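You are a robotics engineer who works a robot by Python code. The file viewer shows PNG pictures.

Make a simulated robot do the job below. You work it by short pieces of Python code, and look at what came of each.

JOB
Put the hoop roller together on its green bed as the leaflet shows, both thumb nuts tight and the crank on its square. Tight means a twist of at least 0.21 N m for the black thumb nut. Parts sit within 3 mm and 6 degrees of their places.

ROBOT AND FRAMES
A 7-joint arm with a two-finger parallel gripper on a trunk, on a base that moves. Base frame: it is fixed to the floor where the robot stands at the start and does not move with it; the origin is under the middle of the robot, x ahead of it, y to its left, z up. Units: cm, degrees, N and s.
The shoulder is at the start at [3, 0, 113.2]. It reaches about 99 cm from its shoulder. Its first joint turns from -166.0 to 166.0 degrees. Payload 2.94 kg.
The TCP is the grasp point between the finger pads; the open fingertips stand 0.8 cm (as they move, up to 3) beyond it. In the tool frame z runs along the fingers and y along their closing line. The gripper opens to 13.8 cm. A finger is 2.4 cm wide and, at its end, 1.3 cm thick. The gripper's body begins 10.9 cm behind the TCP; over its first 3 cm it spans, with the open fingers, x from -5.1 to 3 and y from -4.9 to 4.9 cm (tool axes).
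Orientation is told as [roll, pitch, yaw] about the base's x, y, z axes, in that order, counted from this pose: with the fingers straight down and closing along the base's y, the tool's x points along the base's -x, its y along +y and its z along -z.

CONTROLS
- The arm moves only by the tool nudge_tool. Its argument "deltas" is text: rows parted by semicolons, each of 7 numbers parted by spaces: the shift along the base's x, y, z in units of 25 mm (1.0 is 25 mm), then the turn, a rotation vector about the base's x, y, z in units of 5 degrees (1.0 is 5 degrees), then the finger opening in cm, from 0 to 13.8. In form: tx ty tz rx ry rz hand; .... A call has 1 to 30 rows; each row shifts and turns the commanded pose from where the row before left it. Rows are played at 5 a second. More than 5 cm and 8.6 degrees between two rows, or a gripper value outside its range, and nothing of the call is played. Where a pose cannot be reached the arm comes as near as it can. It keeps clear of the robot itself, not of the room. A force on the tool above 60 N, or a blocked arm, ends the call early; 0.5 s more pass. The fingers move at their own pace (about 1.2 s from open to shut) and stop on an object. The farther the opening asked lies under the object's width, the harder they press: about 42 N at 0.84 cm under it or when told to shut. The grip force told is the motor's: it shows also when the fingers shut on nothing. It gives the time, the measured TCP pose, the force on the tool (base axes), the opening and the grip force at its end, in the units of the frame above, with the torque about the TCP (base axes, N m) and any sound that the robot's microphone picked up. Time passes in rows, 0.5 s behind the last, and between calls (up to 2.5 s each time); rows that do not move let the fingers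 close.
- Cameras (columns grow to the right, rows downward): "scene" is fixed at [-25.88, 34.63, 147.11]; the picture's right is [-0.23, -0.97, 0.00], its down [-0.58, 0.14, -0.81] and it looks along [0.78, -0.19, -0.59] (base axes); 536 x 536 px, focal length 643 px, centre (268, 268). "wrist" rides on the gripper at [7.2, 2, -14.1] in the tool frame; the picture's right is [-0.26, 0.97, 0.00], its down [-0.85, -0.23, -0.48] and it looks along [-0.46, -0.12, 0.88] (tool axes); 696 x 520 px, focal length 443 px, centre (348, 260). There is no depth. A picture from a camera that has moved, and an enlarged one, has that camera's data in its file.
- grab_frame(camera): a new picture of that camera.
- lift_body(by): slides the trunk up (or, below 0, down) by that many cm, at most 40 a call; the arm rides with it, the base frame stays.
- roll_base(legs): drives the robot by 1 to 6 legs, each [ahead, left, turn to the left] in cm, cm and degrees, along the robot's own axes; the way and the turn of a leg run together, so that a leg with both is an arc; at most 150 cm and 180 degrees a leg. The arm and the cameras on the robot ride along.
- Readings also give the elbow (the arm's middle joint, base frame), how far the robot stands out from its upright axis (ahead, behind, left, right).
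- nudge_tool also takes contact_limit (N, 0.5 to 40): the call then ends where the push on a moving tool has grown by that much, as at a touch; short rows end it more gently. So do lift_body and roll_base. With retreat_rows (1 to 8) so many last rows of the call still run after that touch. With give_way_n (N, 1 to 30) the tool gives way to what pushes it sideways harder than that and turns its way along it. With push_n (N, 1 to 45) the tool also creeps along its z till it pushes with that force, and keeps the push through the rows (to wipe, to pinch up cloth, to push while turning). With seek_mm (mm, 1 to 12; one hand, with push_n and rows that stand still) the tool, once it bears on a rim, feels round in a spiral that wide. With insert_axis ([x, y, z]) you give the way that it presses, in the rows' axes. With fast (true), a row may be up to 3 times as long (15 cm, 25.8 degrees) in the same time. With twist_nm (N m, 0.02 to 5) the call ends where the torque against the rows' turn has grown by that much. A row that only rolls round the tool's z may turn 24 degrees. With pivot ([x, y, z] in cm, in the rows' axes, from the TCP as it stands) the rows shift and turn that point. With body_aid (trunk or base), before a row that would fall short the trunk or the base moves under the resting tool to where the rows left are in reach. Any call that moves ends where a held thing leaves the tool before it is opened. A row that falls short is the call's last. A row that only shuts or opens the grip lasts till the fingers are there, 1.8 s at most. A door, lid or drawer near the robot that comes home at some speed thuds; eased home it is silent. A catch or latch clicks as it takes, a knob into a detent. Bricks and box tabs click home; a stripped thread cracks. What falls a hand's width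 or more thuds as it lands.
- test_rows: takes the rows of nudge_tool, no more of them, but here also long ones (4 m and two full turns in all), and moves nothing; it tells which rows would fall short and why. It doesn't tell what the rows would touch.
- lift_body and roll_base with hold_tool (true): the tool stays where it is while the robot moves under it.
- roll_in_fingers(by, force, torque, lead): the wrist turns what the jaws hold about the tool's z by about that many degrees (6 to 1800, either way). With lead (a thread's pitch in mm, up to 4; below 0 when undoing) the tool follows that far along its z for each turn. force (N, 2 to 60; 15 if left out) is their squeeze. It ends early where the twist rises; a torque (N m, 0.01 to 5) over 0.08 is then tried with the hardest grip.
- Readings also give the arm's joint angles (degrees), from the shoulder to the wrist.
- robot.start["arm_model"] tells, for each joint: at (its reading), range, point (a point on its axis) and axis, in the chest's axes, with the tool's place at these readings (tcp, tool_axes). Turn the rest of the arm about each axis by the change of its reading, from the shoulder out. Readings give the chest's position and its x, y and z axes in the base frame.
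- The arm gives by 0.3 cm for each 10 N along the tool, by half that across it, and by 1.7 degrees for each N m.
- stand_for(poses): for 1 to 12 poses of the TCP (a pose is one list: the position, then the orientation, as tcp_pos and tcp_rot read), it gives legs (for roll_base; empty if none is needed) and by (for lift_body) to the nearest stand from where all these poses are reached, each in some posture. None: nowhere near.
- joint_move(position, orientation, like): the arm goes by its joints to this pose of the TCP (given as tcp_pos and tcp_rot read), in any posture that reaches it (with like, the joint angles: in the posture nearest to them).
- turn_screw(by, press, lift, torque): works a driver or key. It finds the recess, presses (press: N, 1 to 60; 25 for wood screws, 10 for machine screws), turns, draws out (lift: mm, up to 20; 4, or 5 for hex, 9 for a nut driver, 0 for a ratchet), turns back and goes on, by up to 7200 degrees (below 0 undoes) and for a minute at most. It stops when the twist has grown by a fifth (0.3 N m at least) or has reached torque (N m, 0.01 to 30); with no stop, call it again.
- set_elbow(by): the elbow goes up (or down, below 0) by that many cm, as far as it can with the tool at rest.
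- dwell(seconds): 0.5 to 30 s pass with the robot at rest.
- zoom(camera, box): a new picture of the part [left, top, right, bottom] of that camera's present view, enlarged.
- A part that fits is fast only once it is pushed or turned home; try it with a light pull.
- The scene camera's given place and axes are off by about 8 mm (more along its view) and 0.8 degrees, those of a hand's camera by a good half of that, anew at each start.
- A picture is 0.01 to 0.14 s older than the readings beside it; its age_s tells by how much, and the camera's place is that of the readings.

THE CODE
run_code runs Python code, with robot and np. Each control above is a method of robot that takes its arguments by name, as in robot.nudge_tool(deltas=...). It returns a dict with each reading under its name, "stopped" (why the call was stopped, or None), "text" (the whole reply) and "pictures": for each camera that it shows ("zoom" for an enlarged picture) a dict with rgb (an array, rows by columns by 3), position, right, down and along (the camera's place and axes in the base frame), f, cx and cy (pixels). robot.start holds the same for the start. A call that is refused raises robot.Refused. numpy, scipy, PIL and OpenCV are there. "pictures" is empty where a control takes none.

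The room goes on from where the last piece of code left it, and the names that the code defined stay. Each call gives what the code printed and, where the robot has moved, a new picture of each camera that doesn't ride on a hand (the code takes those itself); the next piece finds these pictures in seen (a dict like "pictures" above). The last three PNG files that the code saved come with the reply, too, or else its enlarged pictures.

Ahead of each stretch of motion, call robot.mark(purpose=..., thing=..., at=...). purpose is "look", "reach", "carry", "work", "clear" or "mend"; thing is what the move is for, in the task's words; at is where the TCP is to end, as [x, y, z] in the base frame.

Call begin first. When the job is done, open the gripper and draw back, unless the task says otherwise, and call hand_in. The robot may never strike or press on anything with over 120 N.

Request:
begin()

```text
The code runs in /workdir/runs/start0.
time: 0.0
tcp_pos: [40.2, -4.54, 116.75]
tcp_rot: [0.1, 0.0, 0.0]
force: [0.5, -0.2, -0.1]
torque: [0.02, -0.02, -0.01]
gripper_width: 13.8
grasp_force: 0.2
joint angles: [16.6, -1.1, 9.6, 105.2, 0.2, 75.9, -7.1]
elbow: [5.75, -0.23, 149.21]
trunk travel left (down, up): [-35.2, 10.2]
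robot x, y, heading: [0.36, 0.4, -0.2]
stands out: [45.3, 28.3, 28.3, 28.3]
chest position: [-0.03, 0.03, 113.18]
chest axes: [[1.0, 0.0, 0.0], [0.0, 1.0, 0.0], [0.0, 0.0, 1.0]]
at 0 s; pictures: scene
```

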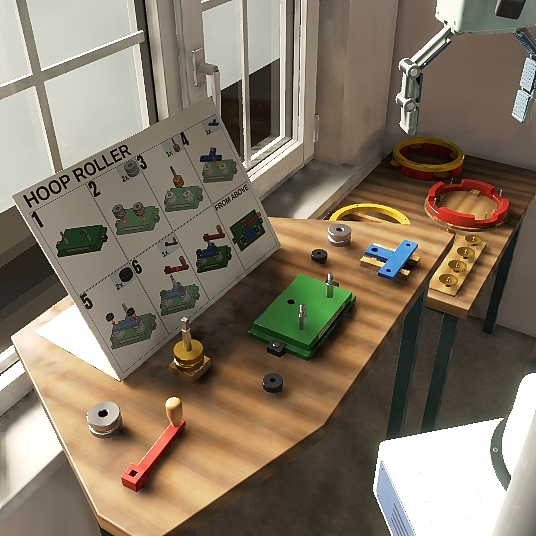

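```python
from PIL import Image
import json
print({k:v for k,v in robot.start.items() if k not in('pictures',)})
def save(p,name):
    Image.fromarray(np.asarray(p['rgb']).astype('uint8')).save(name)
def zm(cam,box,name):
    r=robot.zoom(camera=cam,box=box)
    p=r['pictures']['zoom']
    save(p,name)
    return p
z1=zm('scene',[0,90,290,380],'z1.png')
z2=zm('scene',[20,150,170,300],'z2.png')
z3=zm('scene',[130,100,280,250],'z3.png')
print({k:v for k,v in z1.items() if k!='rgb'}, z1['rgb'].shape)
```

```text
{'stopped': None, 'text': 'time: 0.0\ntcp_pos: [40.2, -4.54, 116.75]\ntcp_rot: [0.1, 0.0, 0.0]\nforce: [0.5, -0.2, -0.1]\ntorque: [0.02, -0.02, -0.01]\ngripper_width: 13.8\ngrasp_force: 0.2\njoint angles: [16.6, -1.1, 9.6, 105.2, 0.2, 75.9, -7.1]\nelbow: [5.75, -0.23, 149.21]\ntrunk travel left (down, up): [-35.2, 10.2]\nrobot x, y, heading: [0.36, 0.4, -0.2]\nstands out: [45.3, 28.3, 28.3, 28.3]\nchest position: [-0.03, 0.03, 113.18]\nchest axes: [[1.0, 0.0, 0.0], [0.0, 1.0, 0.0], [0.0, 0.0, 1.0]]', 'time': 0.0, 'tcp_pos': [40.2, -4.54, 116.75], 'tcp_rot': [0.1, 0.0, 0.0], 'force': [0.5, -0.2, -0.1], 'torque': [0.02, -0.02, -0.01], 'gripper_width': 13.8, 'grasp_force': 0.2, 'joint angles': [16.6, -1.1, 9.6, 105.2, 0.2, 75.9, -7.1], 'elbow': [5.75, -0.23, 149.21], 'trunk travel left (down, up)': [-35.2, 10.2], 'robot x, y, heading': [0.36, 0.4, -0.2], 'stands out': [45.3, 28.3, 28.3, 28.3], 'chest position': [-0.03, 0.03, 113.18], 'chest axes': [[1.0, 0.0, 0.0], [0.0, 1.0, 0.0], [0.0, 0.0, 1.0]], 'arm_model': {'at': [16.64, -1.09, 9.56, 105.19, 0.18, 75.88, -7.11], 'range': [[-164.0, 164.0], [-84.0, 118.0], [-147.0, 147.0], [2.0, 147.0], [-164.0, 164.0], [-115.0, 115.0], [-172.0, 172.0]], 'point': [[3.0, 0.0, -14.0], [3.0, 0.0, 0.0], [2.8, 0.06, 10.8], [5.74, -0.23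, 36.06], [17.35, -1.66, 36.64], [40.25, -4.52, 30.84], [40.25, -4.52, 23.84]], 'axis': [[0.0, 0.0, -1.0], [0.2863, 0.9581, 0.0], [-0.0182, 0.0054, 0.9998], [0.1231, 0.9924, -0.0032], [0.9623, -0.1202, -0.2439], [0.1239, 0.9923, -0.0001], [0.0, -0.0001, -1.0]], 'slides': [False, False, False, False, False, False, False], 'tcp': [40.25, -4.53, 3.64], 'tool_axes': [[-1.0, 0.0, 0.0], [0.0, 1.0, -0.0001], [0.0, -0.0001, -1.0]]}}
{'position': array([-25.88,  34.63, 147.11]), 'right': array([-0.2343, -0.9722,  0.    ]), 'down': array([-0.5751,  0.1386, -0.8063]), 'along': array([ 0.7838, -0.1889, -0.5915]), 'f': 1187.9, 'cx': 495.3, 'cy': 329.0, 'age_s': 0.069} (536, 536, 3)
at 0 s; pictures: z1.png, z2.png, z3.png
```

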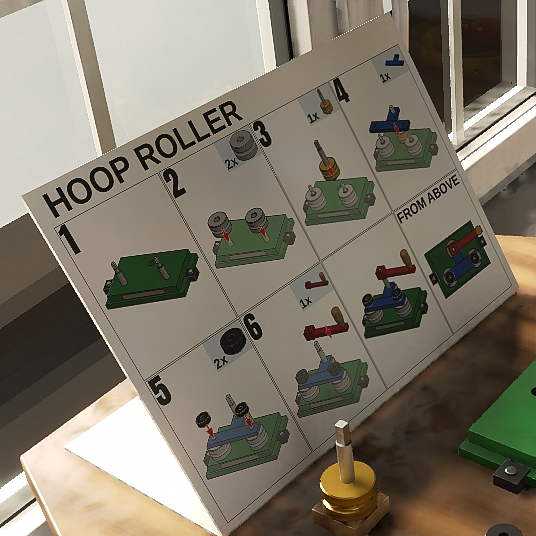

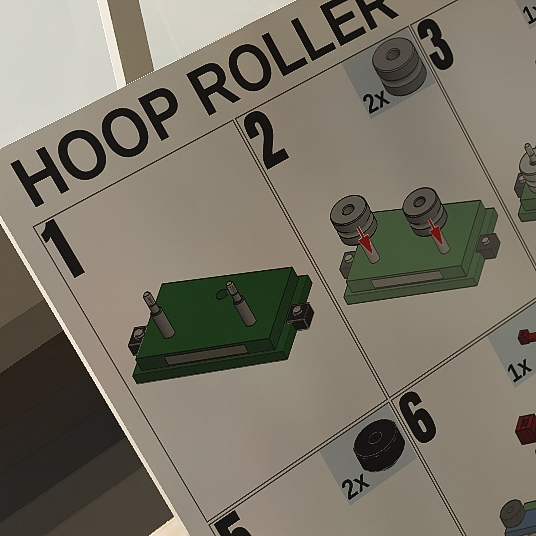

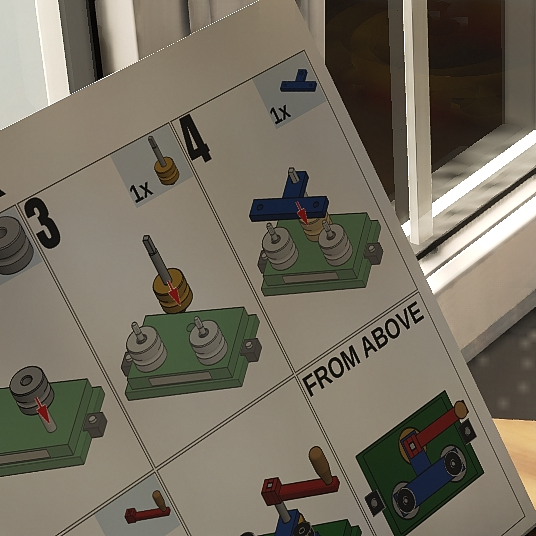

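```python
z1=zm('scene',[80,260,170,350],'z1.png')
z2=zm('scene',[140,225,230,315],'z2.png')
z3=zm('scene',[190,185,280,275],'z3.png')
```

```text
at 0 s; pictures: z1.png, z2.png, z3.png
```

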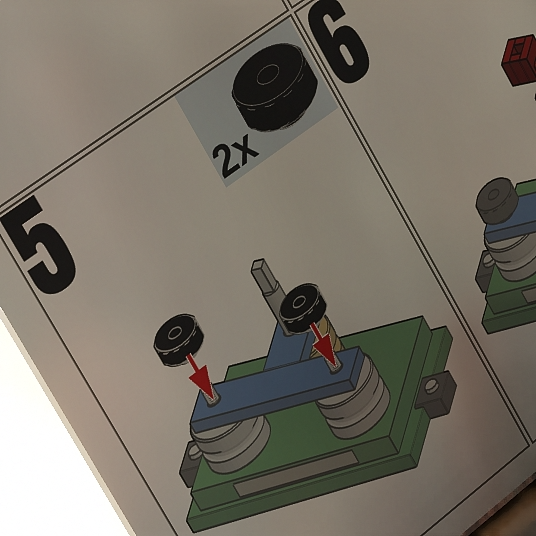

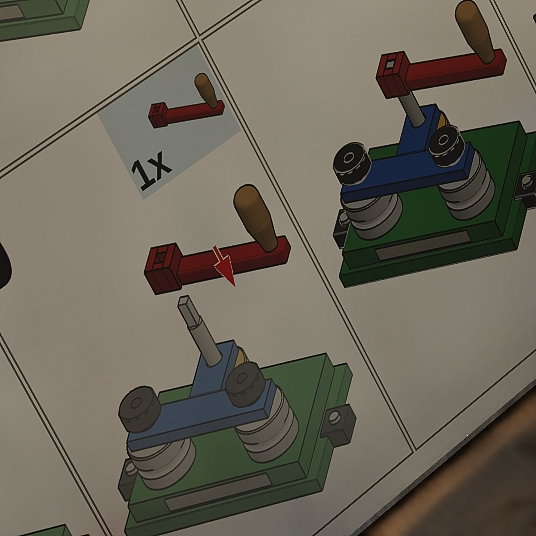

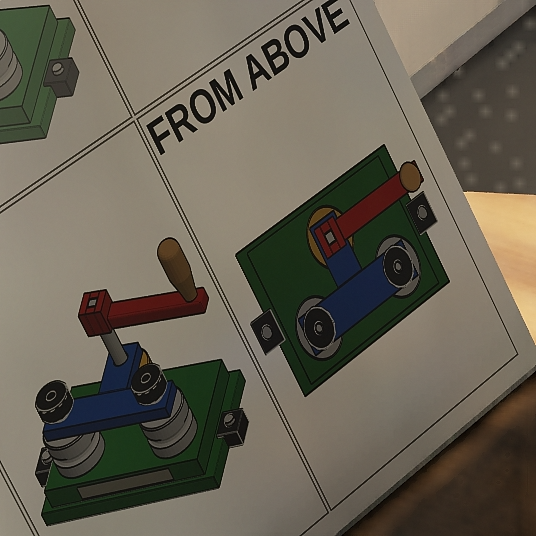

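```python
z1=zm('scene',[240,255,370,385],'z1.png')
z2=zm('scene',[300,200,430,330],'z2.png')
z3=zm('scene',[70,305,260,495],'z3.png')
```

```text
at 0 s; pictures: z1.png, z2.png, z3.png
```

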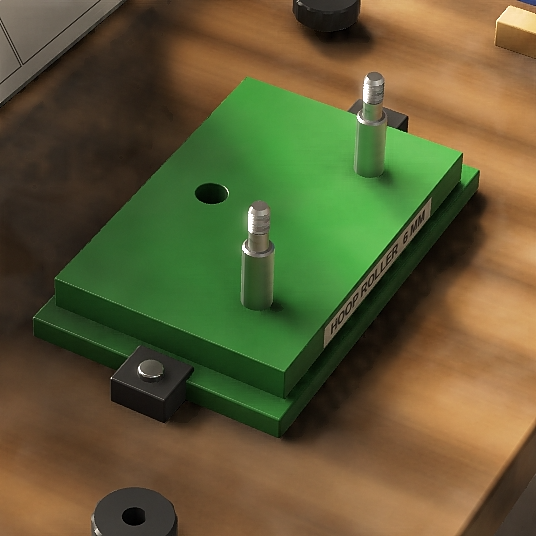

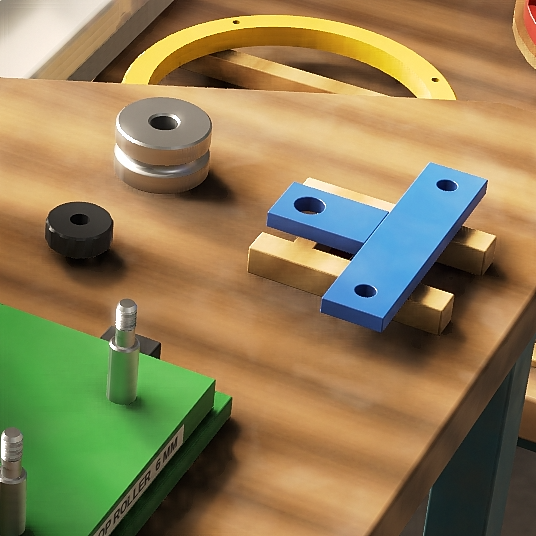

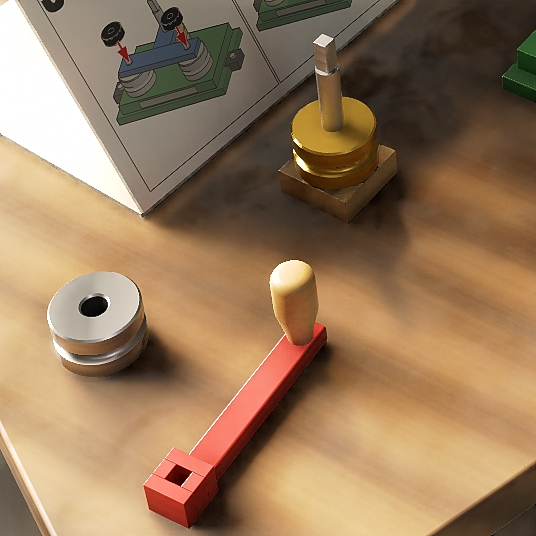

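```python
r=robot.grab_frame(camera='wrist')
w0=r['pictures']['wrist']; save(w0,'w0.png')
print({k:v for k,v in w0.items() if k!='rgb'})
s0=robot.grab_frame(camera='scene')['pictures']['scene']
print({k:v for k,v in s0.items() if k!='rgb'})
Image.fromarray(s0['rgb']).resize((1072,1072),Image.LANCZOS).save('s0.png')
z3=zm('scene',[145,305,235,395],'z3.png')
```

```text
{'position': array([ 32.98,  -2.51, 130.99]), 'right': array([ 2.606e-01,  9.655e-01, -9.000e-04]), 'down': array([ 0.8491, -0.2288,  0.4762]), 'along': array([ 0.4596, -0.1249, -0.8794]), 'f': 442.7, 'cx': 348.0, 'cy': 260.0, 'age_s': 0.097}
{'position': array([-25.88,  34.63, 147.11]), 'right': array([-0.2343, -0.9722,  0.    ]), 'down': array([-0.5751,  0.1386, -0.8063]), 'along': array([ 0.7838, -0.1889, -0.5915]), 'f': 642.7, 'cx': 268.0, 'cy': 268.0, 'age_s': 0.069}
at 0 s; pictures: w0.png, s0.png, z3.png
```

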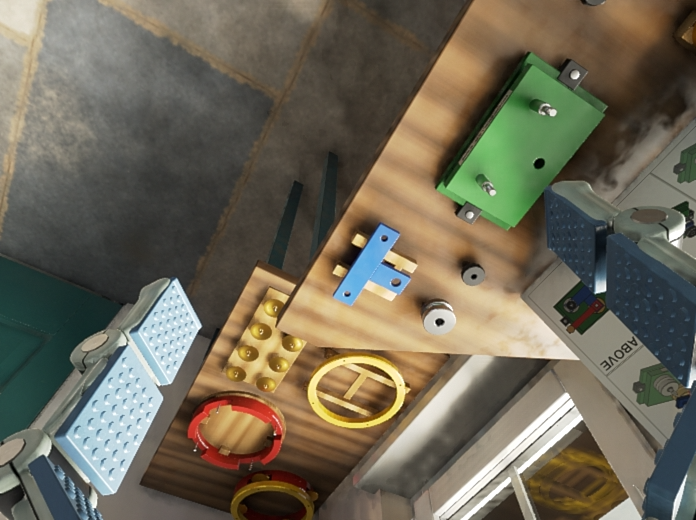

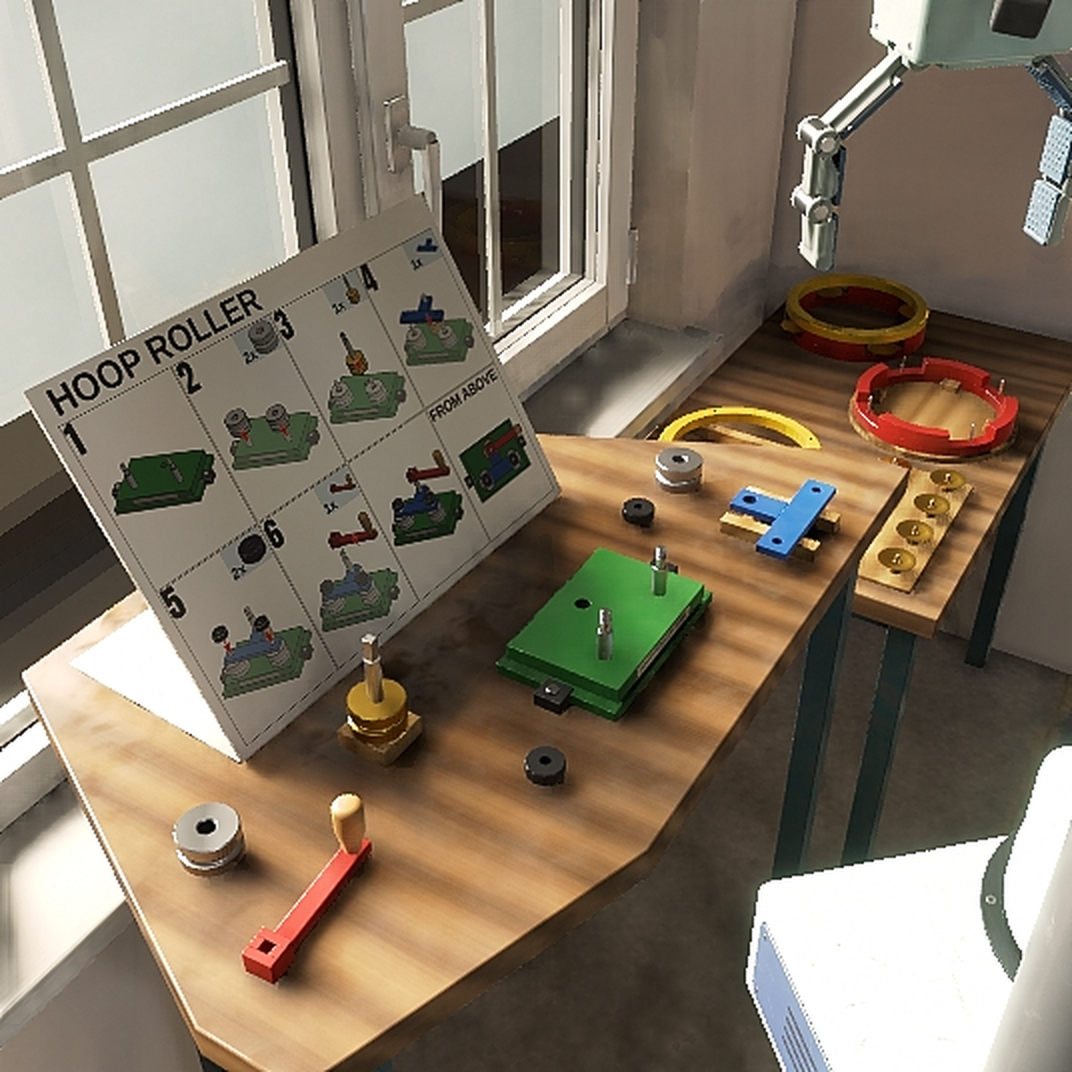

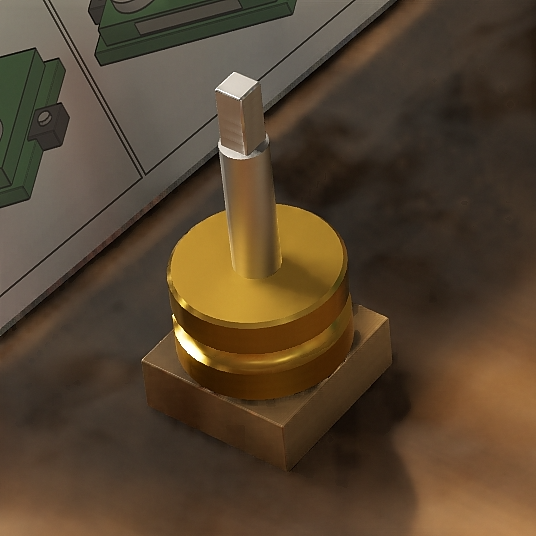

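```python
P={}
P['w0a']=zm('wrist',[430,40,630,240],'z1.png')
P['w0b']=zm('wrist',[320,195,500,375],'z2.png')
print({k:v for k,v in P['w0a'].items() if k!='rgb'},P['w0a']['rgb'].shape)
P['s_bed']=robot.zoom(camera='scene',box=[240,255,370,385])['pictures']['zoom']
P['s_br']=robot.zoom(camera='scene',box=[300,200,430,330])['pictures']['zoom']
P['s_cr']=robot.zoom(camera='scene',box=[70,305,260,495])['pictures']['zoom']
P['s_dr']=z3
def ray(p,u,v):
    d=np.array(p['along'])+np.array(p['right'])*(u-p['cx'])/p['f']+np.array(p['down'])*(v-p['cy'])/p['f']
    return np.array(p['position'],float),d/np.linalg.norm(d)
def onz(p,u,v,z):
    o,d=ray(p,u,v); return o+d*(z-o[2])/d[2]
def proj(p,X):
    d=np.array(X,float)-np.array(p['position']); zz=d@np.array(p['along'])
    return np.stack([p['cx']+p['f']*(d@np.array(p['right']))/zz,p['cy']+p['f']*(d@np.array(p['down']))/zz],-1)
def tri(obs):
    A=np.zeros((3,3));b=np.zeros(3);R=[]
    for p,u,v in obs:
        o,d=ray(p,u,v);M=np.eye(3)-np.outer(d,d);A+=M;b+=M@o;R.append((o,M))
    X=np.linalg.solve(A,b)
    return X,[round(float(np.linalg.norm(M@(X-o))),2) for o,M in R]
```

```text
{'position': array([ 32.98,  -2.51, 130.99]), 'right': array([ 2.606e-01,  9.655e-01, -9.000e-04]), 'down': array([ 0.8491, -0.2288,  0.4762]), 'along': array([ 0.4596, -0.1249, -0.8794]), 'f': 1151.0, 'cx': -125.2, 'cy': 572.0, 'age_s': 0.097} (520, 696, 3)
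at 0 s; pictures: z1.png, z2.png
```

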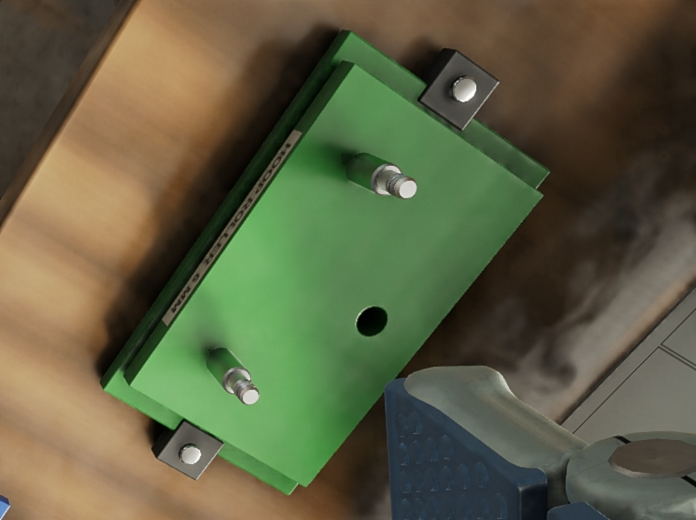

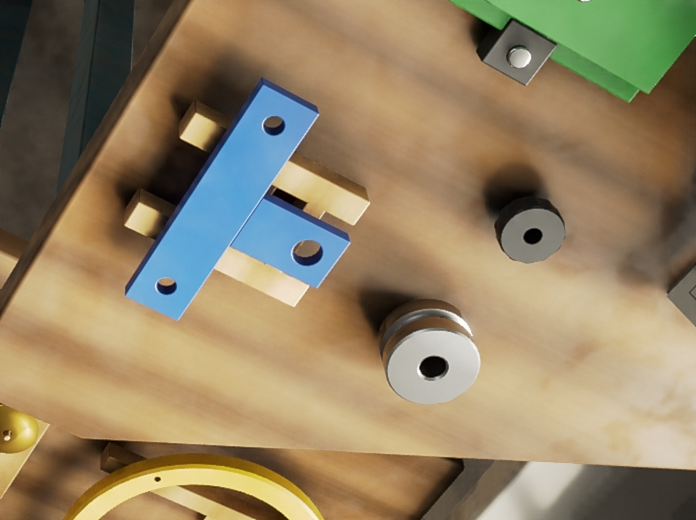

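```python
F={
 'postA_top':[('s_bed',259,206),('w0a',407,187)],
 'postB_top':[('s_bed',374,76),('w0a',250,396)],
 'hole':[('s_bed',211.5,193.5),('w0a',371.5,321)],
 'bedc1':[('s_bed',285,372),('w0a',352,63)],
 'bedc2':[('s_bed',55,279),('w0a',543,196)],
 'bedc3':[('s_bed',247,77),('w0a',306,486)],
 'bedc4':[('s_bed',462,152),('w0a',130,385)],
 'clampA':[('s_bed',151,368),('w0a',465,89)],
 'rollerR':[('s_br',164,122),('w0b',433,367)],
 'nutR':[('s_br',79,219),('w0b',533,236)],
 'br_h1':[('s_br',366,291),('w0b',273,125.5)],
 'br_h2':[('s_br',447,185.5),('w0b',166,286)],
 'br_h3':[('s_br',310,205.5),('w0b',307.5,252)],
 'br_c1':[('s_br',321,298),('w0b',319,113)],
 'br_c2':[('s_br',383,318),('w0b',263,83)],
 'br_c3':[('s_br',488,179),('w0b',125,294)],
 'br_c4':[('s_br',430,162),('w0b',178,320)],
}
X={}
for k,o in F.items():
    X[k],res=tri([(P[a],u,v) for a,u,v in o]); print(k,X[k].round(2),res)
d=lambda a,b:np.linalg.norm(X[a]-X[b]).round(2)
print(d('postA_top','postB_top'),d('br_h1','br_h2'),d('bedc1','bedc2'),d('bedc2','bedc3'),d('bedc3','bedc4'),d('bedc4','bedc1'))
```

```text
postA_top [44.65 13.29 87.22] [1.13, 1.13]
postB_top [51.15  6.9  87.19] [1.17, 1.17]
hole [51.02 13.24 82.8 ] [1.19, 1.19]
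bedc1 [40.8  13.3  82.53] [1.1, 1.1]
bedc2 [47.6  20.17 82.82] [1.2, 1.2]
bedc3 [57.88  9.87 82.9 ] [1.22, 1.22]
bedc4 [51.35  2.98 82.51] [1.18, 1.18]
clampA [42.96 17.68 81.87] [1.17, 1.17]
rollerR [68.94 -0.87 83.19] [1.27, 1.27]
nutR [63.91  4.6  82.18] [1.24, 1.24]
br_h1 [56.01 -5.31 81.94] [1.18, 1.18]
br_h2 [ 62.72 -11.84  81.75] [1.2, 1.2]
br_h3 [62.19 -5.2  82.27] [1.24, 1.24]
br_c1 [55.88 -3.29 82.06] [1.17, 1.17]
br_c2 [54.03 -5.26 81.95] [1.15, 1.15]
br_c3 [ 62.69 -13.77  81.75] [1.19, 1.19]
br_c4 [ 64.51 -11.77  81.89] [1.24, 1.24]
9.11 9.37 9.67 14.55 9.51 14.76
at 0 s; pictures: none, as the robot has not moved
```

```python
P['w0fl']=zm('wrist',[20,260,260,500],'z1.png')
P['w0fr']=zm('wrist',[500,160,696,400],'z2.png')
P['s_g0']=zm('scene',[386,0,536,150],'z3.png')
for k in ['w0fl','w0fr','s_g0']: print({a:v for a,v in P[k].items() if a in('f','cx','cy')})
for n,(u,v,z) in dict(rollerL=(103.5,413.5,83),crankhead=(133,473,82),handle=(174,402,87),drive=(189,351,84.5),nutL=(272.5,381,82),leafA=(122,380,80),leafB=(281,248,80)).items():
    print(n,onz(s0,u,v,z).round(1))
```

```text
{'f': 959.2, 'cx': 754.0, 'cy': 0.0}
{'f': 959.2, 'cx': -58.0, 'cy': 216.7}
{'f': 2296.7, 'cx': -421.7, 'cy': 957.7}
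rollerL [33.2 42.2 83. ]
crankhead [24.  39.2 82. ]
handle [29.4 33.2 87. ]
drive [40.6 30.  84.5]
nutL [34.6 19.4 82. ]
leafA [41.7 39.8 80. ]
leafB [68.5  9.4 80. ]
at 0 s; pictures: z1.png, z2.png, z3.png
```

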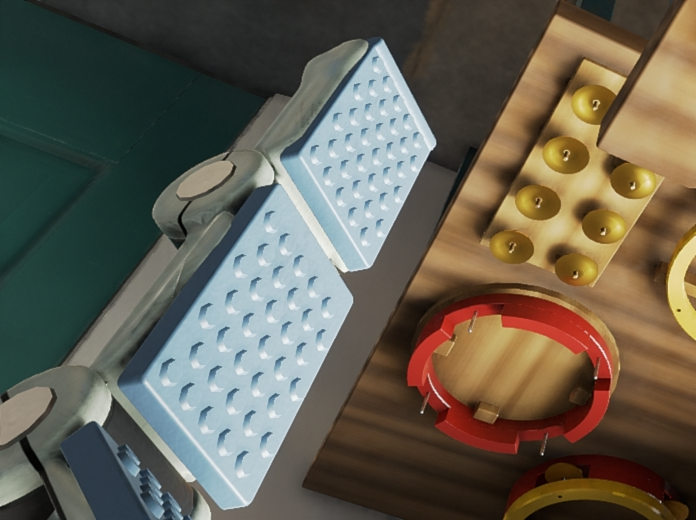

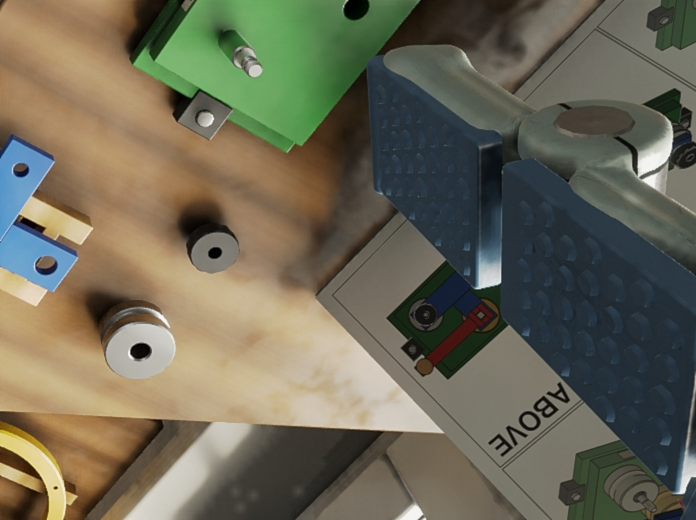

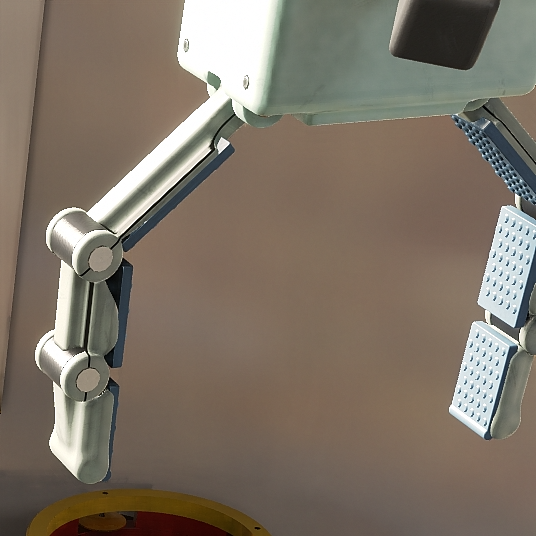

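```python
from scipy.spatial.transform import Rotation as Rot
R0=np.diag([-1.,1,-1])
def Rtool(rpy): return Rot.from_euler('xyz',rpy,degrees=True).as_matrix()@R0
def camR(p): return np.stack([p['right'],p['down'],p['along']],1)
Rt=Rtool(robot.start['tcp_rot']); t=np.array(robot.start['tcp_pos'])
Rc_t=Rt.T@camR(w0); pc_t=Rt.T@(w0['position']-t)
print(Rc_t.T.round(4),pc_t.round(3))
def onplane_tool(p,u,v,ax,val,Rt=Rt,t=t):
    o,d=ray(p,u,v);o=Rt.T@(o-t);d=Rt.T@d
    return o+d*(val-o[ax])/d[ax]
for u,v in [(383,39),(436,145),(368,268),(296,155),(280,184),(353,298),(248,505),(140,380)]:
    print('L',(u,v),onplane_tool(P['w0fl'],u,v,1,-6.9).round(2))
for u,v in [(368,62),(374,190),(475,288),(480,140),(503,165),(502,316),(675,492)]:
    print('R',(u,v),onplane_tool(P['w0fr'],u,v,1,6.9).round(2))
for u,v,x in [(100,259,1.0),(88,379,1.0),(108,478,1.2),(489,439,1.2),(449,411,-1.2),(255,100,1.0)]:
    print('S',(u,v),onplane_tool(P['s_g0'],u,v,0,x).round(2))
```

```text
[[-0.2606  0.9655  0.0026]
 [-0.8491 -0.228  -0.4766]
 [-0.4596 -0.1264  0.8792]] [  7.22    2.055 -14.236]
L (383, 39) [ 0.3  -6.9   0.87]
L (436, 145) [-2.12 -6.9   0.77]
L (368, 268) [-1.94 -6.9  -2.71]
L (296, 155) [ 0.44 -6.9  -2.75]
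L (280, 184) [ 0.39 -6.9  -3.36]
L (353, 298) [-1.94 -6.9  -3.36]
L (248, 505) [-1.89 -6.9  -6.81]
L (140, 380) [ 0.47 -6.9  -6.85]
R (368, 62) [ 0.96  6.9  -0.56]
R (374, 190) [-1.3   6.9  -0.48]
R (475, 288) [-1.01  6.9  -3.82]
R (480, 140) [ 1.21  6.9  -3.96]
R (503, 165) [ 1.13  6.9  -4.49]
R (502, 316) [-0.98  6.9  -4.5 ]
R (675, 492) [-0.79  6.9  -7.63]
S (100, 259) [ 1.    6.7  -5.47]
S (88, 379) [ 1.    6.54 -1.52]
S (108, 478) [1.2  5.42 1.95]
S (489, 439) [ 1.2  -8.71  1.99]
S (449, 411) [-1.2  -8.59  1.94]
S (255, 100) [  1.     2.28 -10.02]
at 0 s; pictures: none, as the robot has not moved
```

```python
last=robot.start
ST={}   # readings that belong to each picture
for k in ['w0a','w0b','w0fl','w0fr']: ST[k]='v0'
P['w0']=w0; ST['w0']='v0'; P['s0']=s0
READ={'v0':robot.start}
def show(r):
    print({k:r.get(k) for k in ['time','stopped','tcp_pos','tcp_rot','force','torque','gripper_width','grasp_force','joint angles']})
def mkrows(way,start=None,vmax=3.6,wmax=7.0,rnd=0.0,nmin=2,tail=0):
    """way: list of (pos, rpy, opening); one eased, flowing path through them"""
    s=start or (last['tcp_pos'],last['tcp_rot'],HAND)
    pts=[s]+list(way)
    pos=np.array([p[0] for p in pts],float); rpy=np.array([p[1] for p in pts],float); op=np.array([p[2] for p in pts],float)
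    seg=np.maximum(np.linalg.norm(np.diff(pos,axis=0),axis=1)/vmax,np.linalg.norm(np.diff(rpy,axis=0),axis=1)/wmax)+1e-6
    c=np.r_[0,np.cumsum(seg)];T=c[-1]
    tt=np.linspace(0,T,600); Q=np.stack([np.interp(tt,c,a) for a in np.c_[pos,rpy,op].T],1)
    if rnd>0:
        h=int(min(250,max(1,rnd/vmax/T*600)))
        Qp=np.r_[2*Q[0]-Q[h:0:-1],Q,2*Q[-1]-Q[-2:-h-2:-1]]
        Q=np.stack([np.convolve(a,np.ones(2*h+1)/(2*h+1),'valid') for a in Qp.T],1)
    n=max(nmin,int(np.ceil(T+2)))
    v=np.minimum(1,np.minimum(np.arange(n)+1,np.arange(n,0,-1))/3.0); u=np.r_[0,np.cumsum(v)]/v.sum()*T
    S=np.stack([np.interp(u,tt,a) for a in Q.T],1)
    rows=[]
    for a,b in zip(S[:-1],S[1:]):
        dr=(Rot.from_euler('xyz',b[3:6],degrees=True)*Rot.from_euler('xyz',a[3:6],degrees=True).inv()).as_rotvec(degrees=True)/5
        rows.append(list((b[:3]-a[:3])/2.5)+list(dr)+[min(13.8,max(0,b[6]))])
    rows+= [[0]*6+[rows[-1][6]]]*tail
    return rows
def txt(rows): return '; '.join(' '.join('%.4f'%x for x in r) for r in rows)
HAND=13.8
def play(rows,**kw):
    global last,HAND
    r=robot.nudge_tool(deltas=txt(rows),**kw); last=r; HAND=rows[-1][6]; show(r); return r
def go(way,vmax=3.6,wmax=7.0,rnd=0.0,nmin=2,tail=0,**kw):
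    return play(mkrows(way,vmax=vmax,wmax=wmax,rnd=rnd,nmin=nmin,tail=tail),**kw)
def shot(name,view=None,box=None,cam='wrist',fn=None):
    p=robot.grab_frame(camera=cam)['pictures'][cam] if box is None else robot.zoom(camera=cam,box=[int(round(b)) for b in box])['pictures']['zoom']
    P[name]=p
    if view: ST[name]=view; READ[view]=last
    if fn: save(p,fn)
    return p
print(robot.test_rows(deltas=txt(mkrows([([69,-1,84.5],[0,0,45],7)])))['text'])
robot.mark(purpose='reach',thing='grey roller',at=[69,-1,84.5])
r=go([([51,-2,104],[0,0,22],10.5)])
print(r['text']); print(r['pictures'].keys())
shot('w1','v1',fn='w.png');
```

```text
every row is in reach
{'time': 2.0, 'stopped': None, 'tcp_pos': [51.18, -2.07, 104.05], 'tcp_rot': [0.0, 0.3, 22.0], 'force': [-0.1, -0.9, -0.1], 'torque': [-0.01, -0.02, 0.0], 'gripper_width': 10.39, 'grasp_force': 0.0, 'joint angles': [12.4, 21.5, 12.8, 98.6, -5.4, 60.7, -19.9]}
time: 2.0
tcp_pos: [51.18, -2.07, 104.05]
tcp_rot: [0.0, 0.3, 22.0]
force: [-0.1, -0.9, -0.1]
torque: [-0.01, -0.02, 0.0]
gripper_width: 10.39
grasp_force: 0.0
joint angles: [12.4, 21.5, 12.8, 98.6, -5.4, 60.7, -19.9]
elbow: [19.21, -2.81, 145.52]
joints allow a turn about the tool's z of: [240.0, -200.0]
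trunk travel left (down, up): [-35.2, 10.2]
robot x, y, heading: [0.36, 0.4, -0.2]
stands out: [56.5, 28.3, 28.3, 28.3]
chest position: [-0.03, 0.03, 113.18]
chest axes: [[1.0, 0.0, 0.0], [0.0, 1.0, 0.0], [0.0, 0.0, 1.0]]
dict_keys([])
at 2 s; pictures: scene, w.png
```

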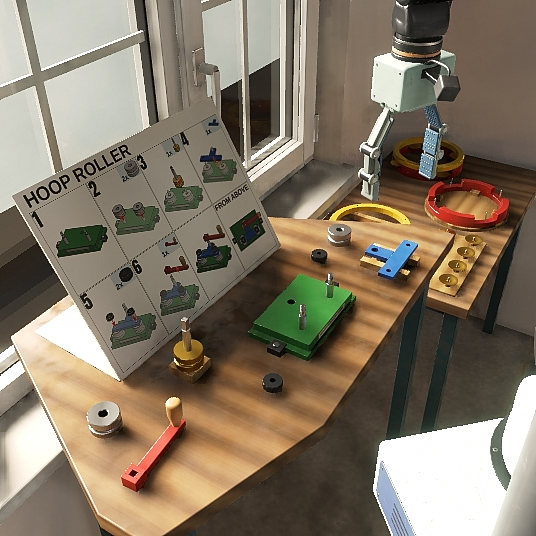

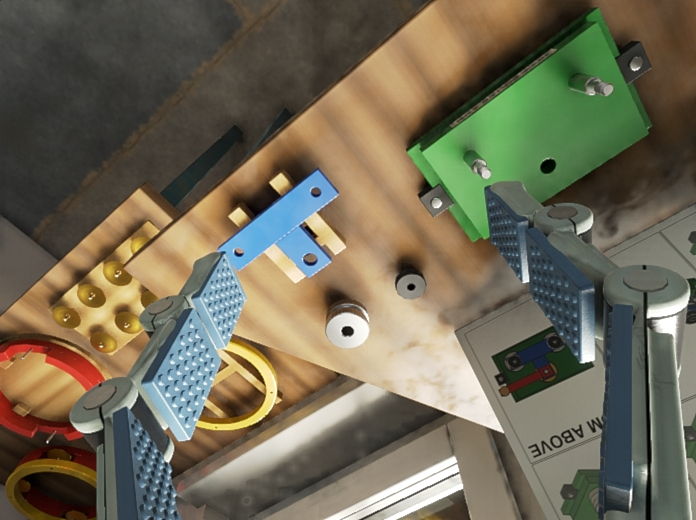

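```python
shot('w1a','v1',[420,5,650,235],fn='z1.png')
shot('w1b','v1',[230,160,425,355],fn='z2.png')
shot('w1c','v1',[470,300,600,430],fn='z3.png')
shot('w1fl','v1',[100,245,300,445]);shot('w1fr','v1',[450,175,650,375])
shot('s_g1','v1',[320,45,480,205],cam='scene');
```

```text
at 2 s; pictures: z1.png, z2.png, z3.png
```

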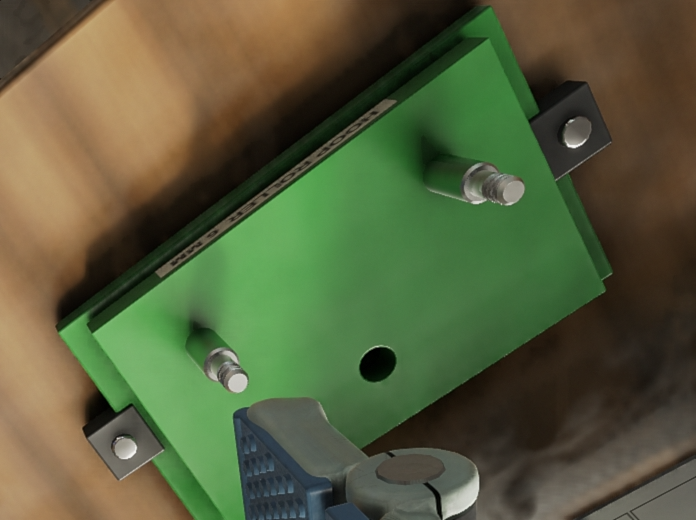

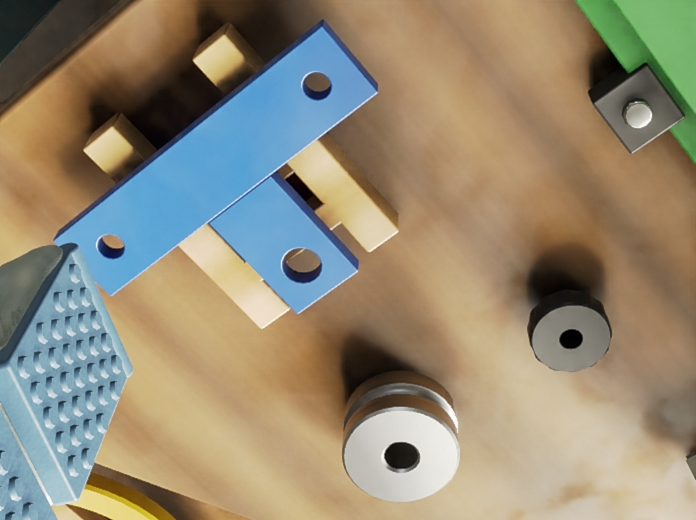

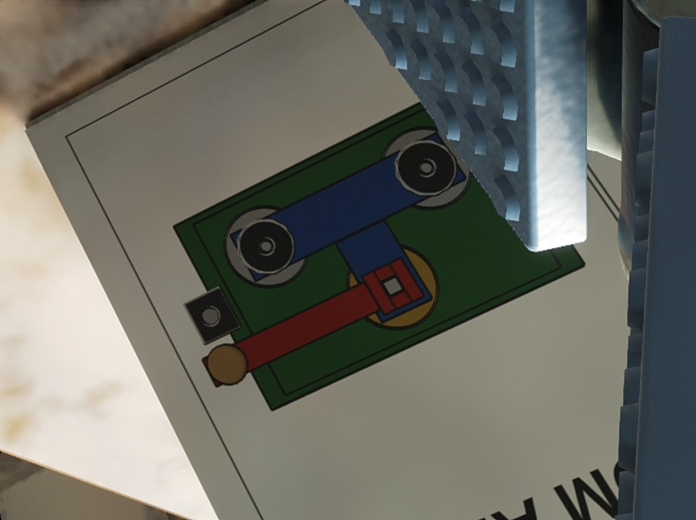

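```python
save(P['w1fl'],'z1.png');save(P['w1fr'],'z2.png');save(P['s_g1'],'z3.png')
```

```text
at 2 s; pictures: z1.png, z2.png, z3.png
```

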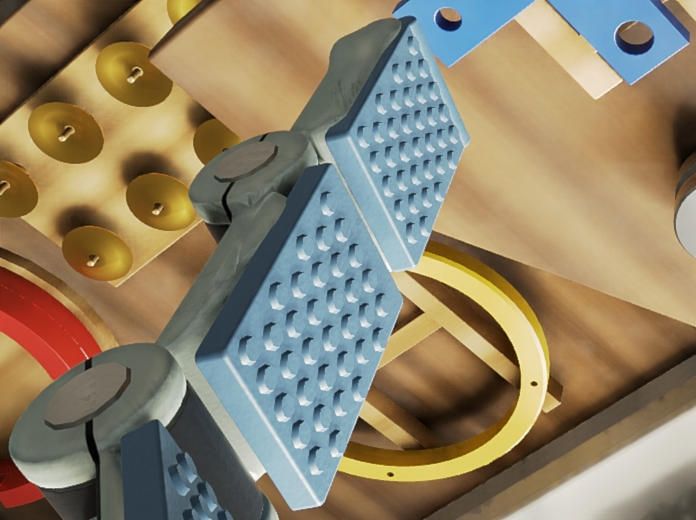

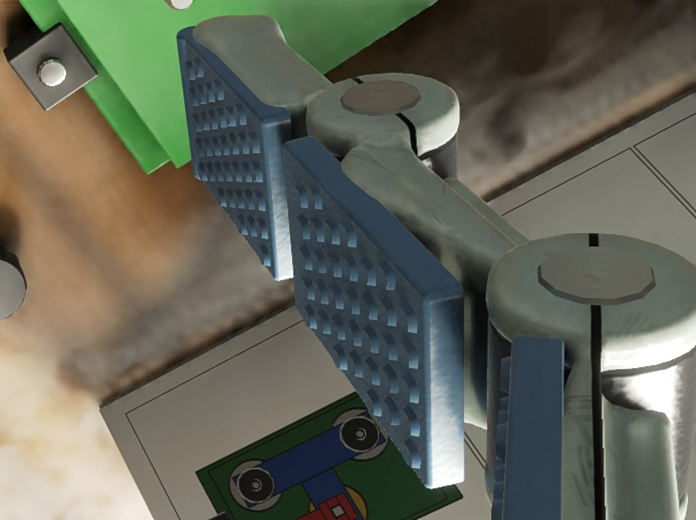

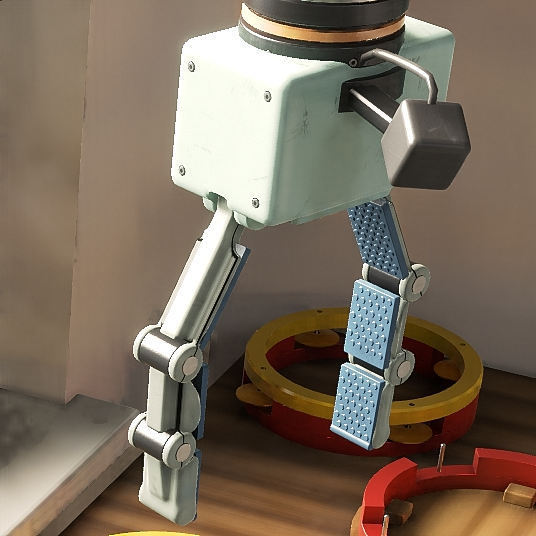

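```python
from scipy.optimize import least_squares
def add(pic,**kw):
    for k,(u,v) in kw.items():
        F[k]=[o for o in F.get(k,[]) if o[0]!=pic]+[(pic,u,v)]
add('w1a',postA_top=(513,191),postB_top=(237.5,382.5),hole=(377.5,363.5),bedc1=(488,39),bedc2=(606,291),bedc4=(93,333),clampA=(577,131),clampB=(125,448))
add('w0a',clampB=(191.5,454)); add('w0b',clampB=(519.5,57.5),br_c5=(350,240),br_c6=(317,288),leafB=(668,294))
add('w1b',rollerR=(401.5,456),nutR=(570.5,339),br_h1=(317,86),br_h2=(110.5,246.5),br_h3=(301.5,265.5),br_c1=(378,91),br_c2=(323,25),br_c5=(358,270),br_c6=(298,313),clampB=(638,114))
add('w1c',leafB=(26,127),leafI=(66,137)); add('w0fr',leafI=(332,294))
add('s_br',br_c5=(267,211),br_c6=(294,182))
for v,pn in [('v0','w0'),('v1','w1')]:
    r=READ[v];Rt_=Rtool(r['tcp_rot']);print((Rt_.T@camR(P[pn])).T.round(4),(Rt_.T@(P[pn]['position']-np.array(r['tcp_pos']))).round(3))
# finger observations: (pic,u,v,side,feature)
FO=[('w0fl',383,39,-1,'tipF'),('w0fl',436,145,-1,'tipB'),('w0fl',368,268,-1,'p1B'),('w0fl',296,155,-1,'p1F'),('w0fl',248,505,-1,'p2B'),('w0fl',140,380,-1,'p2F'),('w0fl',206,179,-1,'k1'),
    ('w0fr',368,62,1,'tipF'),('w0fr',374,190,1,'tipB'),('w0fr',475,288,1,'p1B'),('w0fr',480,145,1,'p1F'),('w0fr',677,493,1,'p2B'),('w0fr',594,120,1,'k1'),
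    ('w1fl',414,18,-1,'tipF'),('w1fl',470,143,-1,'tipB'),('w1fl',416,268,-1,'p1B'),('w1fl',345,134,-1,'p1F'),('w1fl',322,506,-1,'p2B'),('w1fl',221,355,-1,'p2F'),('w1fl',246,161,-1,'k1'),('w1fl',88,393,-1,'k2'),
    ('w1fr',177,35,1,'tipF'),('w1fr',194,177,1,'tipB'),('w1fr',274,279,1,'p1B'),('w1fr',264,124,1,'p1F'),('w1fr',427,487,1,'p2B'),('w1fr',425,298,1,'p2F'),('w1fr',381,97,1,'k1'),('w1fr',596,274,1,'k2')]
def ortho(M):
    U,_,V=np.linalg.svd(M);return U@V
def nominal():
    Rs=[];ps=[]
    for pn,v in ST.items():
        if pn[0]=='w':
            r=READ[v];Rt_=Rtool(r['tcp_rot']);Rs.append(Rt_.T@camR(P[pn]));ps.append(Rt_.T@(P[pn]['position']-np.array(r['tcp_pos'])))
    return ortho(np.mean(Rs,0)),np.mean(ps,0)
def corr(p,c,n=None):
    Rc=ortho(camR(p));pos=np.array(p['position'],float)
    pos=pos+Rc@c[3:6];Rc=Rc@Rot.from_rotvec(np.radians(c[:3])).as_matrix()
    if n is not None: Rc=Rot.from_rotvec(np.radians(n[:3])).as_matrix()@Rc;pos=pos+n[3:]
    q=dict(p);q.update(position=pos,right=Rc[:,0],down=Rc[:,1],along=Rc[:,2]);return q
CAL=dict(w=np.zeros(6),s=np.zeros(6),n={})
LEVEL=[['postA_top','postB_top'],['hole','bedc1','bedc2','bedc3','bedc4'],['br_h1','br_h2','br_h3','br_c1','br_c2','br_c3','br_c4','br_c5','br_c6'],['clampA','clampB']]
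def BA(usef=True,verbose=True):
    Rn,pn_=nominal()
    keys=[k for k in F if len(F[k])>1]
    views=sorted({ST[o[0]] for k in keys for o in F[k] if o[0][0]=='w'})
    fv=sorted({ST[o[0]] for o in FO})
    for k in keys:
        if k not in X: X[k]=tri([(C(a),u,v) for a,u,v in F[k]])[0]
    g0=[1.15,3.4,7.3,1.15,1.1,3.6,1.15,1.1,7.6,0]
    x0=np.r_[CAL['w'],CAL['s'],np.zeros(6*len(views)),np.concatenate([X[k] for k in keys]),g0,np.ones(len(fv))*1.5]
    def un(x):
        i=12+6*len(views);j=i+3*len(keys)
        return x[:6],x[6:12],dict(zip(views,x[12:i].reshape(-1,6))),dict(zip(keys,x[i:j].reshape(-1,3))),x[j:j+10],dict(zip(fv,x[j+10:]))
    def res(x,lab=None):
        w,s,n,pt,g,tz=un(x);out=[];cc={}
        for k in keys:
            for a,u,v in F[k]:
                if a not in cc: cc[a]=corr(P[a],w,n[ST[a]]) if a[0]=='w' else corr(P[a],s)
                e=proj(cc[a],pt[k])-[u,v];out+=list(e/1.0)
                if lab is not None: lab.append((round(float(np.linalg.norm(e)),1),k,a))
        for a,u,v,sd,ft in FO:
            q=corr(dict(P[a],position=pn_,right=Rn[:,0],down=Rn[:,1],along=Rn[:,2]),w)
            h=READ[ST[a]]['gripper_width']/2+g[9];z=tz[ST[a]]
            if ft=='k1': Y=[g[3],sd*(h+g[4]),z-g[5]]
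            elif ft=='k2': Y=[g[6],sd*(h+g[7]),z-g[8]]
            else: Y=[g[0]*(1 if ft[-1]=='F' else -1),sd*h,z-dict(ti=0,p1=g[1],p2=g[2])[ft[:2]]]
            e=proj(q,Y)-[u,v];out+=list(e/(3.0 if usef else 3000))
            if lab is not None and usef: lab.append((round(float(np.linalg.norm(e)),1),ft,a))
        out+=[g[9]/0.15]+list((g-g0)/3)
        out+=list(w/0.5)+list(s/1.0)
        for v in views: out+=list(n[v][:3]/0.06)+list(n[v][3:]/0.04)
        for L in LEVEL:
            z=np.array([pt[k][2] for k in L if k in pt]);out+=list((z-z.mean())/0.02)
        return np.array(out)
    so=least_squares(res,x0,loss='soft_l1',f_scale=2.0)
    w,s,n,pt,g,tz=un(so.x);CAL.update(w=w,s=s,n=n,g=g,tz=tz);X.update(pt)
    sd=np.sqrt(np.diag(np.linalg.pinv(so.jac.T@so.jac)))
    lab=[];res(so.x,lab)
    print('w',w.round(2),'+-',sd[:6].round(2));print('s',s.round(2),'+-',sd[6:12].round(2));print('g',g.round(2),{k:(READ[k]['gripper_width'],round(v,2)) for k,v in tz.items()})
    print('worst',sorted(lab)[::-1][:8],'median',np.median([l[0] for l in lab]))
    print({k:v.round(2).tolist() for k,v in n.items()})
    if verbose:
        sp=un(sd)[3]
        for k in keys: print(k,X[k].round(2),sp[k].round(2))
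def C(a):
    return corr(P[a],CAL['w'],CAL['n'].get(ST.get(a))) if a[0]=='w' else corr(P[a],CAL['s'])
BA(False,False);print(X['rollerR'],X['postA_top']);BA()
```

```text
[[-0.2606  0.9655  0.0026]
 [-0.8491 -0.228  -0.4766]
 [-0.4596 -0.1264  0.8792]] [  7.22    2.055 -14.236]
[[-2.607e-01  9.654e-01 -4.000e-04]
 [-8.490e-01 -2.295e-01 -4.761e-01]
 [-4.596e-01 -1.239e-01  8.794e-01]] [  7.168   2.143 -14.123]
w [ 0.25  0.19 -0.27  0.28 -0.68  0.01] +- [0.23 0.27 0.39 0.33 0.38 0.44]
s [-0.07 -0.89 -0.04 -0.93 -0.54 -1.34] +- [0.2  0.36 0.31 0.59 0.54 0.57]
g [1.15 3.4  7.3  1.15 1.11 3.6  1.15 1.11 7.6  0.  ] {'v0': (13.8, np.float64(0.81)), 'v1': (10.39, np.float64(2.09))}
worst [(1.9, 'bedc1', 'w0a'), (1.4, 'br_c5', 'w0b'), (1.4, 'br_c5', 's_br'), (1.2, 'clampB', 'w0a'), (1.1, 'leafI', 'w0fr'), (1.1, 'bedc1', 'w1a'), (0.9, 'postA_top', 'w0a'), (0.9, 'clampA', 'w1a')] median 0.4
{'v0': [0.01, -0.0, -0.01, 0.01, 0.01, -0.0], 'v1': [-0.01, 0.0, 0.02, -0.01, -0.01, 0.0]}
[69.45378017  0.7273794  82.72407841] [44.67057943 14.77355526 87.0723008 ]
w [ 0.68  0.32 -0.1  -0.64 -0.49  0.17] +- [0.17 0.18 0.07 0.05 0.25 0.43]
s [-0.21 -0.73  0.1  -0.67 -0.6  -1.83] +- [0.2  0.21 0.16 0.36 0.5  0.54]
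g [1.14 3.38 7.42 1.26 1.27 3.68 1.22 1.36 7.68 0.13] {'v0': (13.8, np.float64(0.99)), 'v1': (10.39, np.float64(2.32))}
worst [(10.2, 'tipB', 'w1fr'), (8.8, 'tipB', 'w0fr'), (8.5, 'tipB', 'w1fl'), (7.6, 'tipB', 'w0fl'), (7.4, 'p2F', 'w1fr'), (7.2, 'p2F', 'w1fl'), (7.0, 'tipF', 'w1fr'), (6.8, 'p2B', 'w1fr')] median 0.7
{'v0': [-0.02, -0.15, -0.03, 0.07, -0.0, 0.03], 'v1': [-0.0, 0.04, 0.03, -0.07, 0.0, -0.04]}
postA_top [44.73 14.2  86.6 ] [0.13 0.12 0.52]
postB_top [51.33  7.72 86.6 ] [0.15 0.1  0.52]
hole [51.2  14.22 82.03] [0.15 0.13 0.53]
bedc1 [40.71 14.21 82.03] [0.13 0.12 0.53]
bedc2 [47.7  21.31 82.04] [0.15 0.16 0.53]
bedc3 [58.27 10.84 82.03] [0.18 0.13 0.53]
bedc4 [51.38  3.76 82.03] [0.15 0.1  0.53]
clampA [42.92 18.69 81.19] [0.14 0.14 0.53]
rollerR [ 6.962e+01 -6.000e-02  8.219e+01] [0.25 0.12 0.55]
nutR [64.48  5.47 81.18] [0.22 0.12 0.55]
br_h1 [55.9  -4.5  81.71] [0.17 0.1  0.54]
br_h2 [ 62.45 -10.95  81.71] [0.2  0.12 0.54]
br_h3 [62.37 -4.43 81.71] [0.2  0.11 0.54]
br_c1 [55.84 -2.52 81.71] [0.17 0.1  0.54]
br_c2 [53.9  -4.49 81.71] [0.16 0.09 0.54]
br_c3 [ 62.39 -12.87  81.71] [0.21 0.13 0.54]
br_c4 [ 64.34 -10.91  81.71] [0.21 0.12 0.54]
clampB [55.75  6.04 81.19] [0.17 0.11 0.53]
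br_c5 [62.32 -2.47 81.71] [0.2  0.11 0.54]
br_c6 [64.29 -4.4  81.71] [0.21 0.11 0.54]
leafB [70.46 11.6  79.3 ] [0.44 0.25 0.77]
leafI [69.85 12.27 80.4 ] [0.46 0.27 0.78]
at 2 s; pictures: none, as the robot has not moved
```

```python
robot.mark(purpose='reach',thing='grey roller',at=[69.5,0.2,83.5])
r=go([([68,0,93],[0,0,45],6.4)])
shot('w2','v2',fn='w.png');
```

```text
{'time': 4.2, 'stopped': None, 'tcp_pos': [67.93, 0.15, 92.96], 'tcp_rot': [-0.2, -0.5, 45.2], 'force': [0.1, -0.4, 0.9], 'torque': [-0.02, 0.0, -0.01], 'gripper_width': 6.28, 'grasp_force': 0.0, 'joint angles': [7.3, 55.4, 14.9, 59.3, -13.2, 66.3, -38.5]}
at 4 s; pictures: scene, w.png
```

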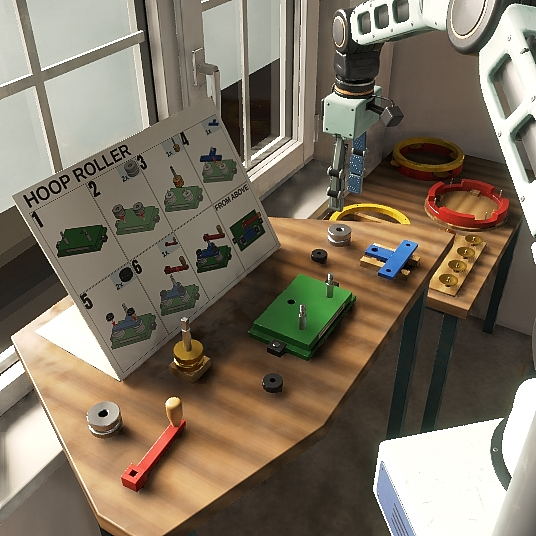

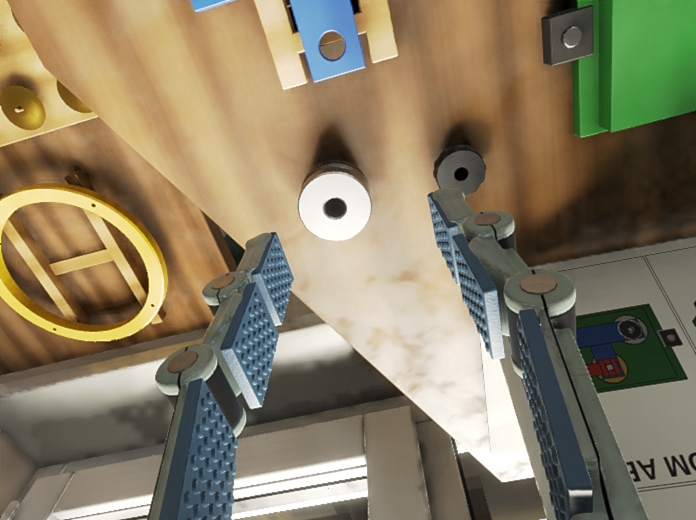

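```python
shot('w2a','v2',[250,0,510,260],fn='z1.png')
shot('w2b','v2',[500,0,696,150],fn='z2.png')
shot('s_g2','v2',[290,90,420,220],cam='scene',fn='z3.png');
shot('w2fl','v2',[130,220,330,420]);shot('w2fr','v2',[400,175,600,375]);
```

```text
at 4 s; pictures: z1.png, z2.png, z3.png
```

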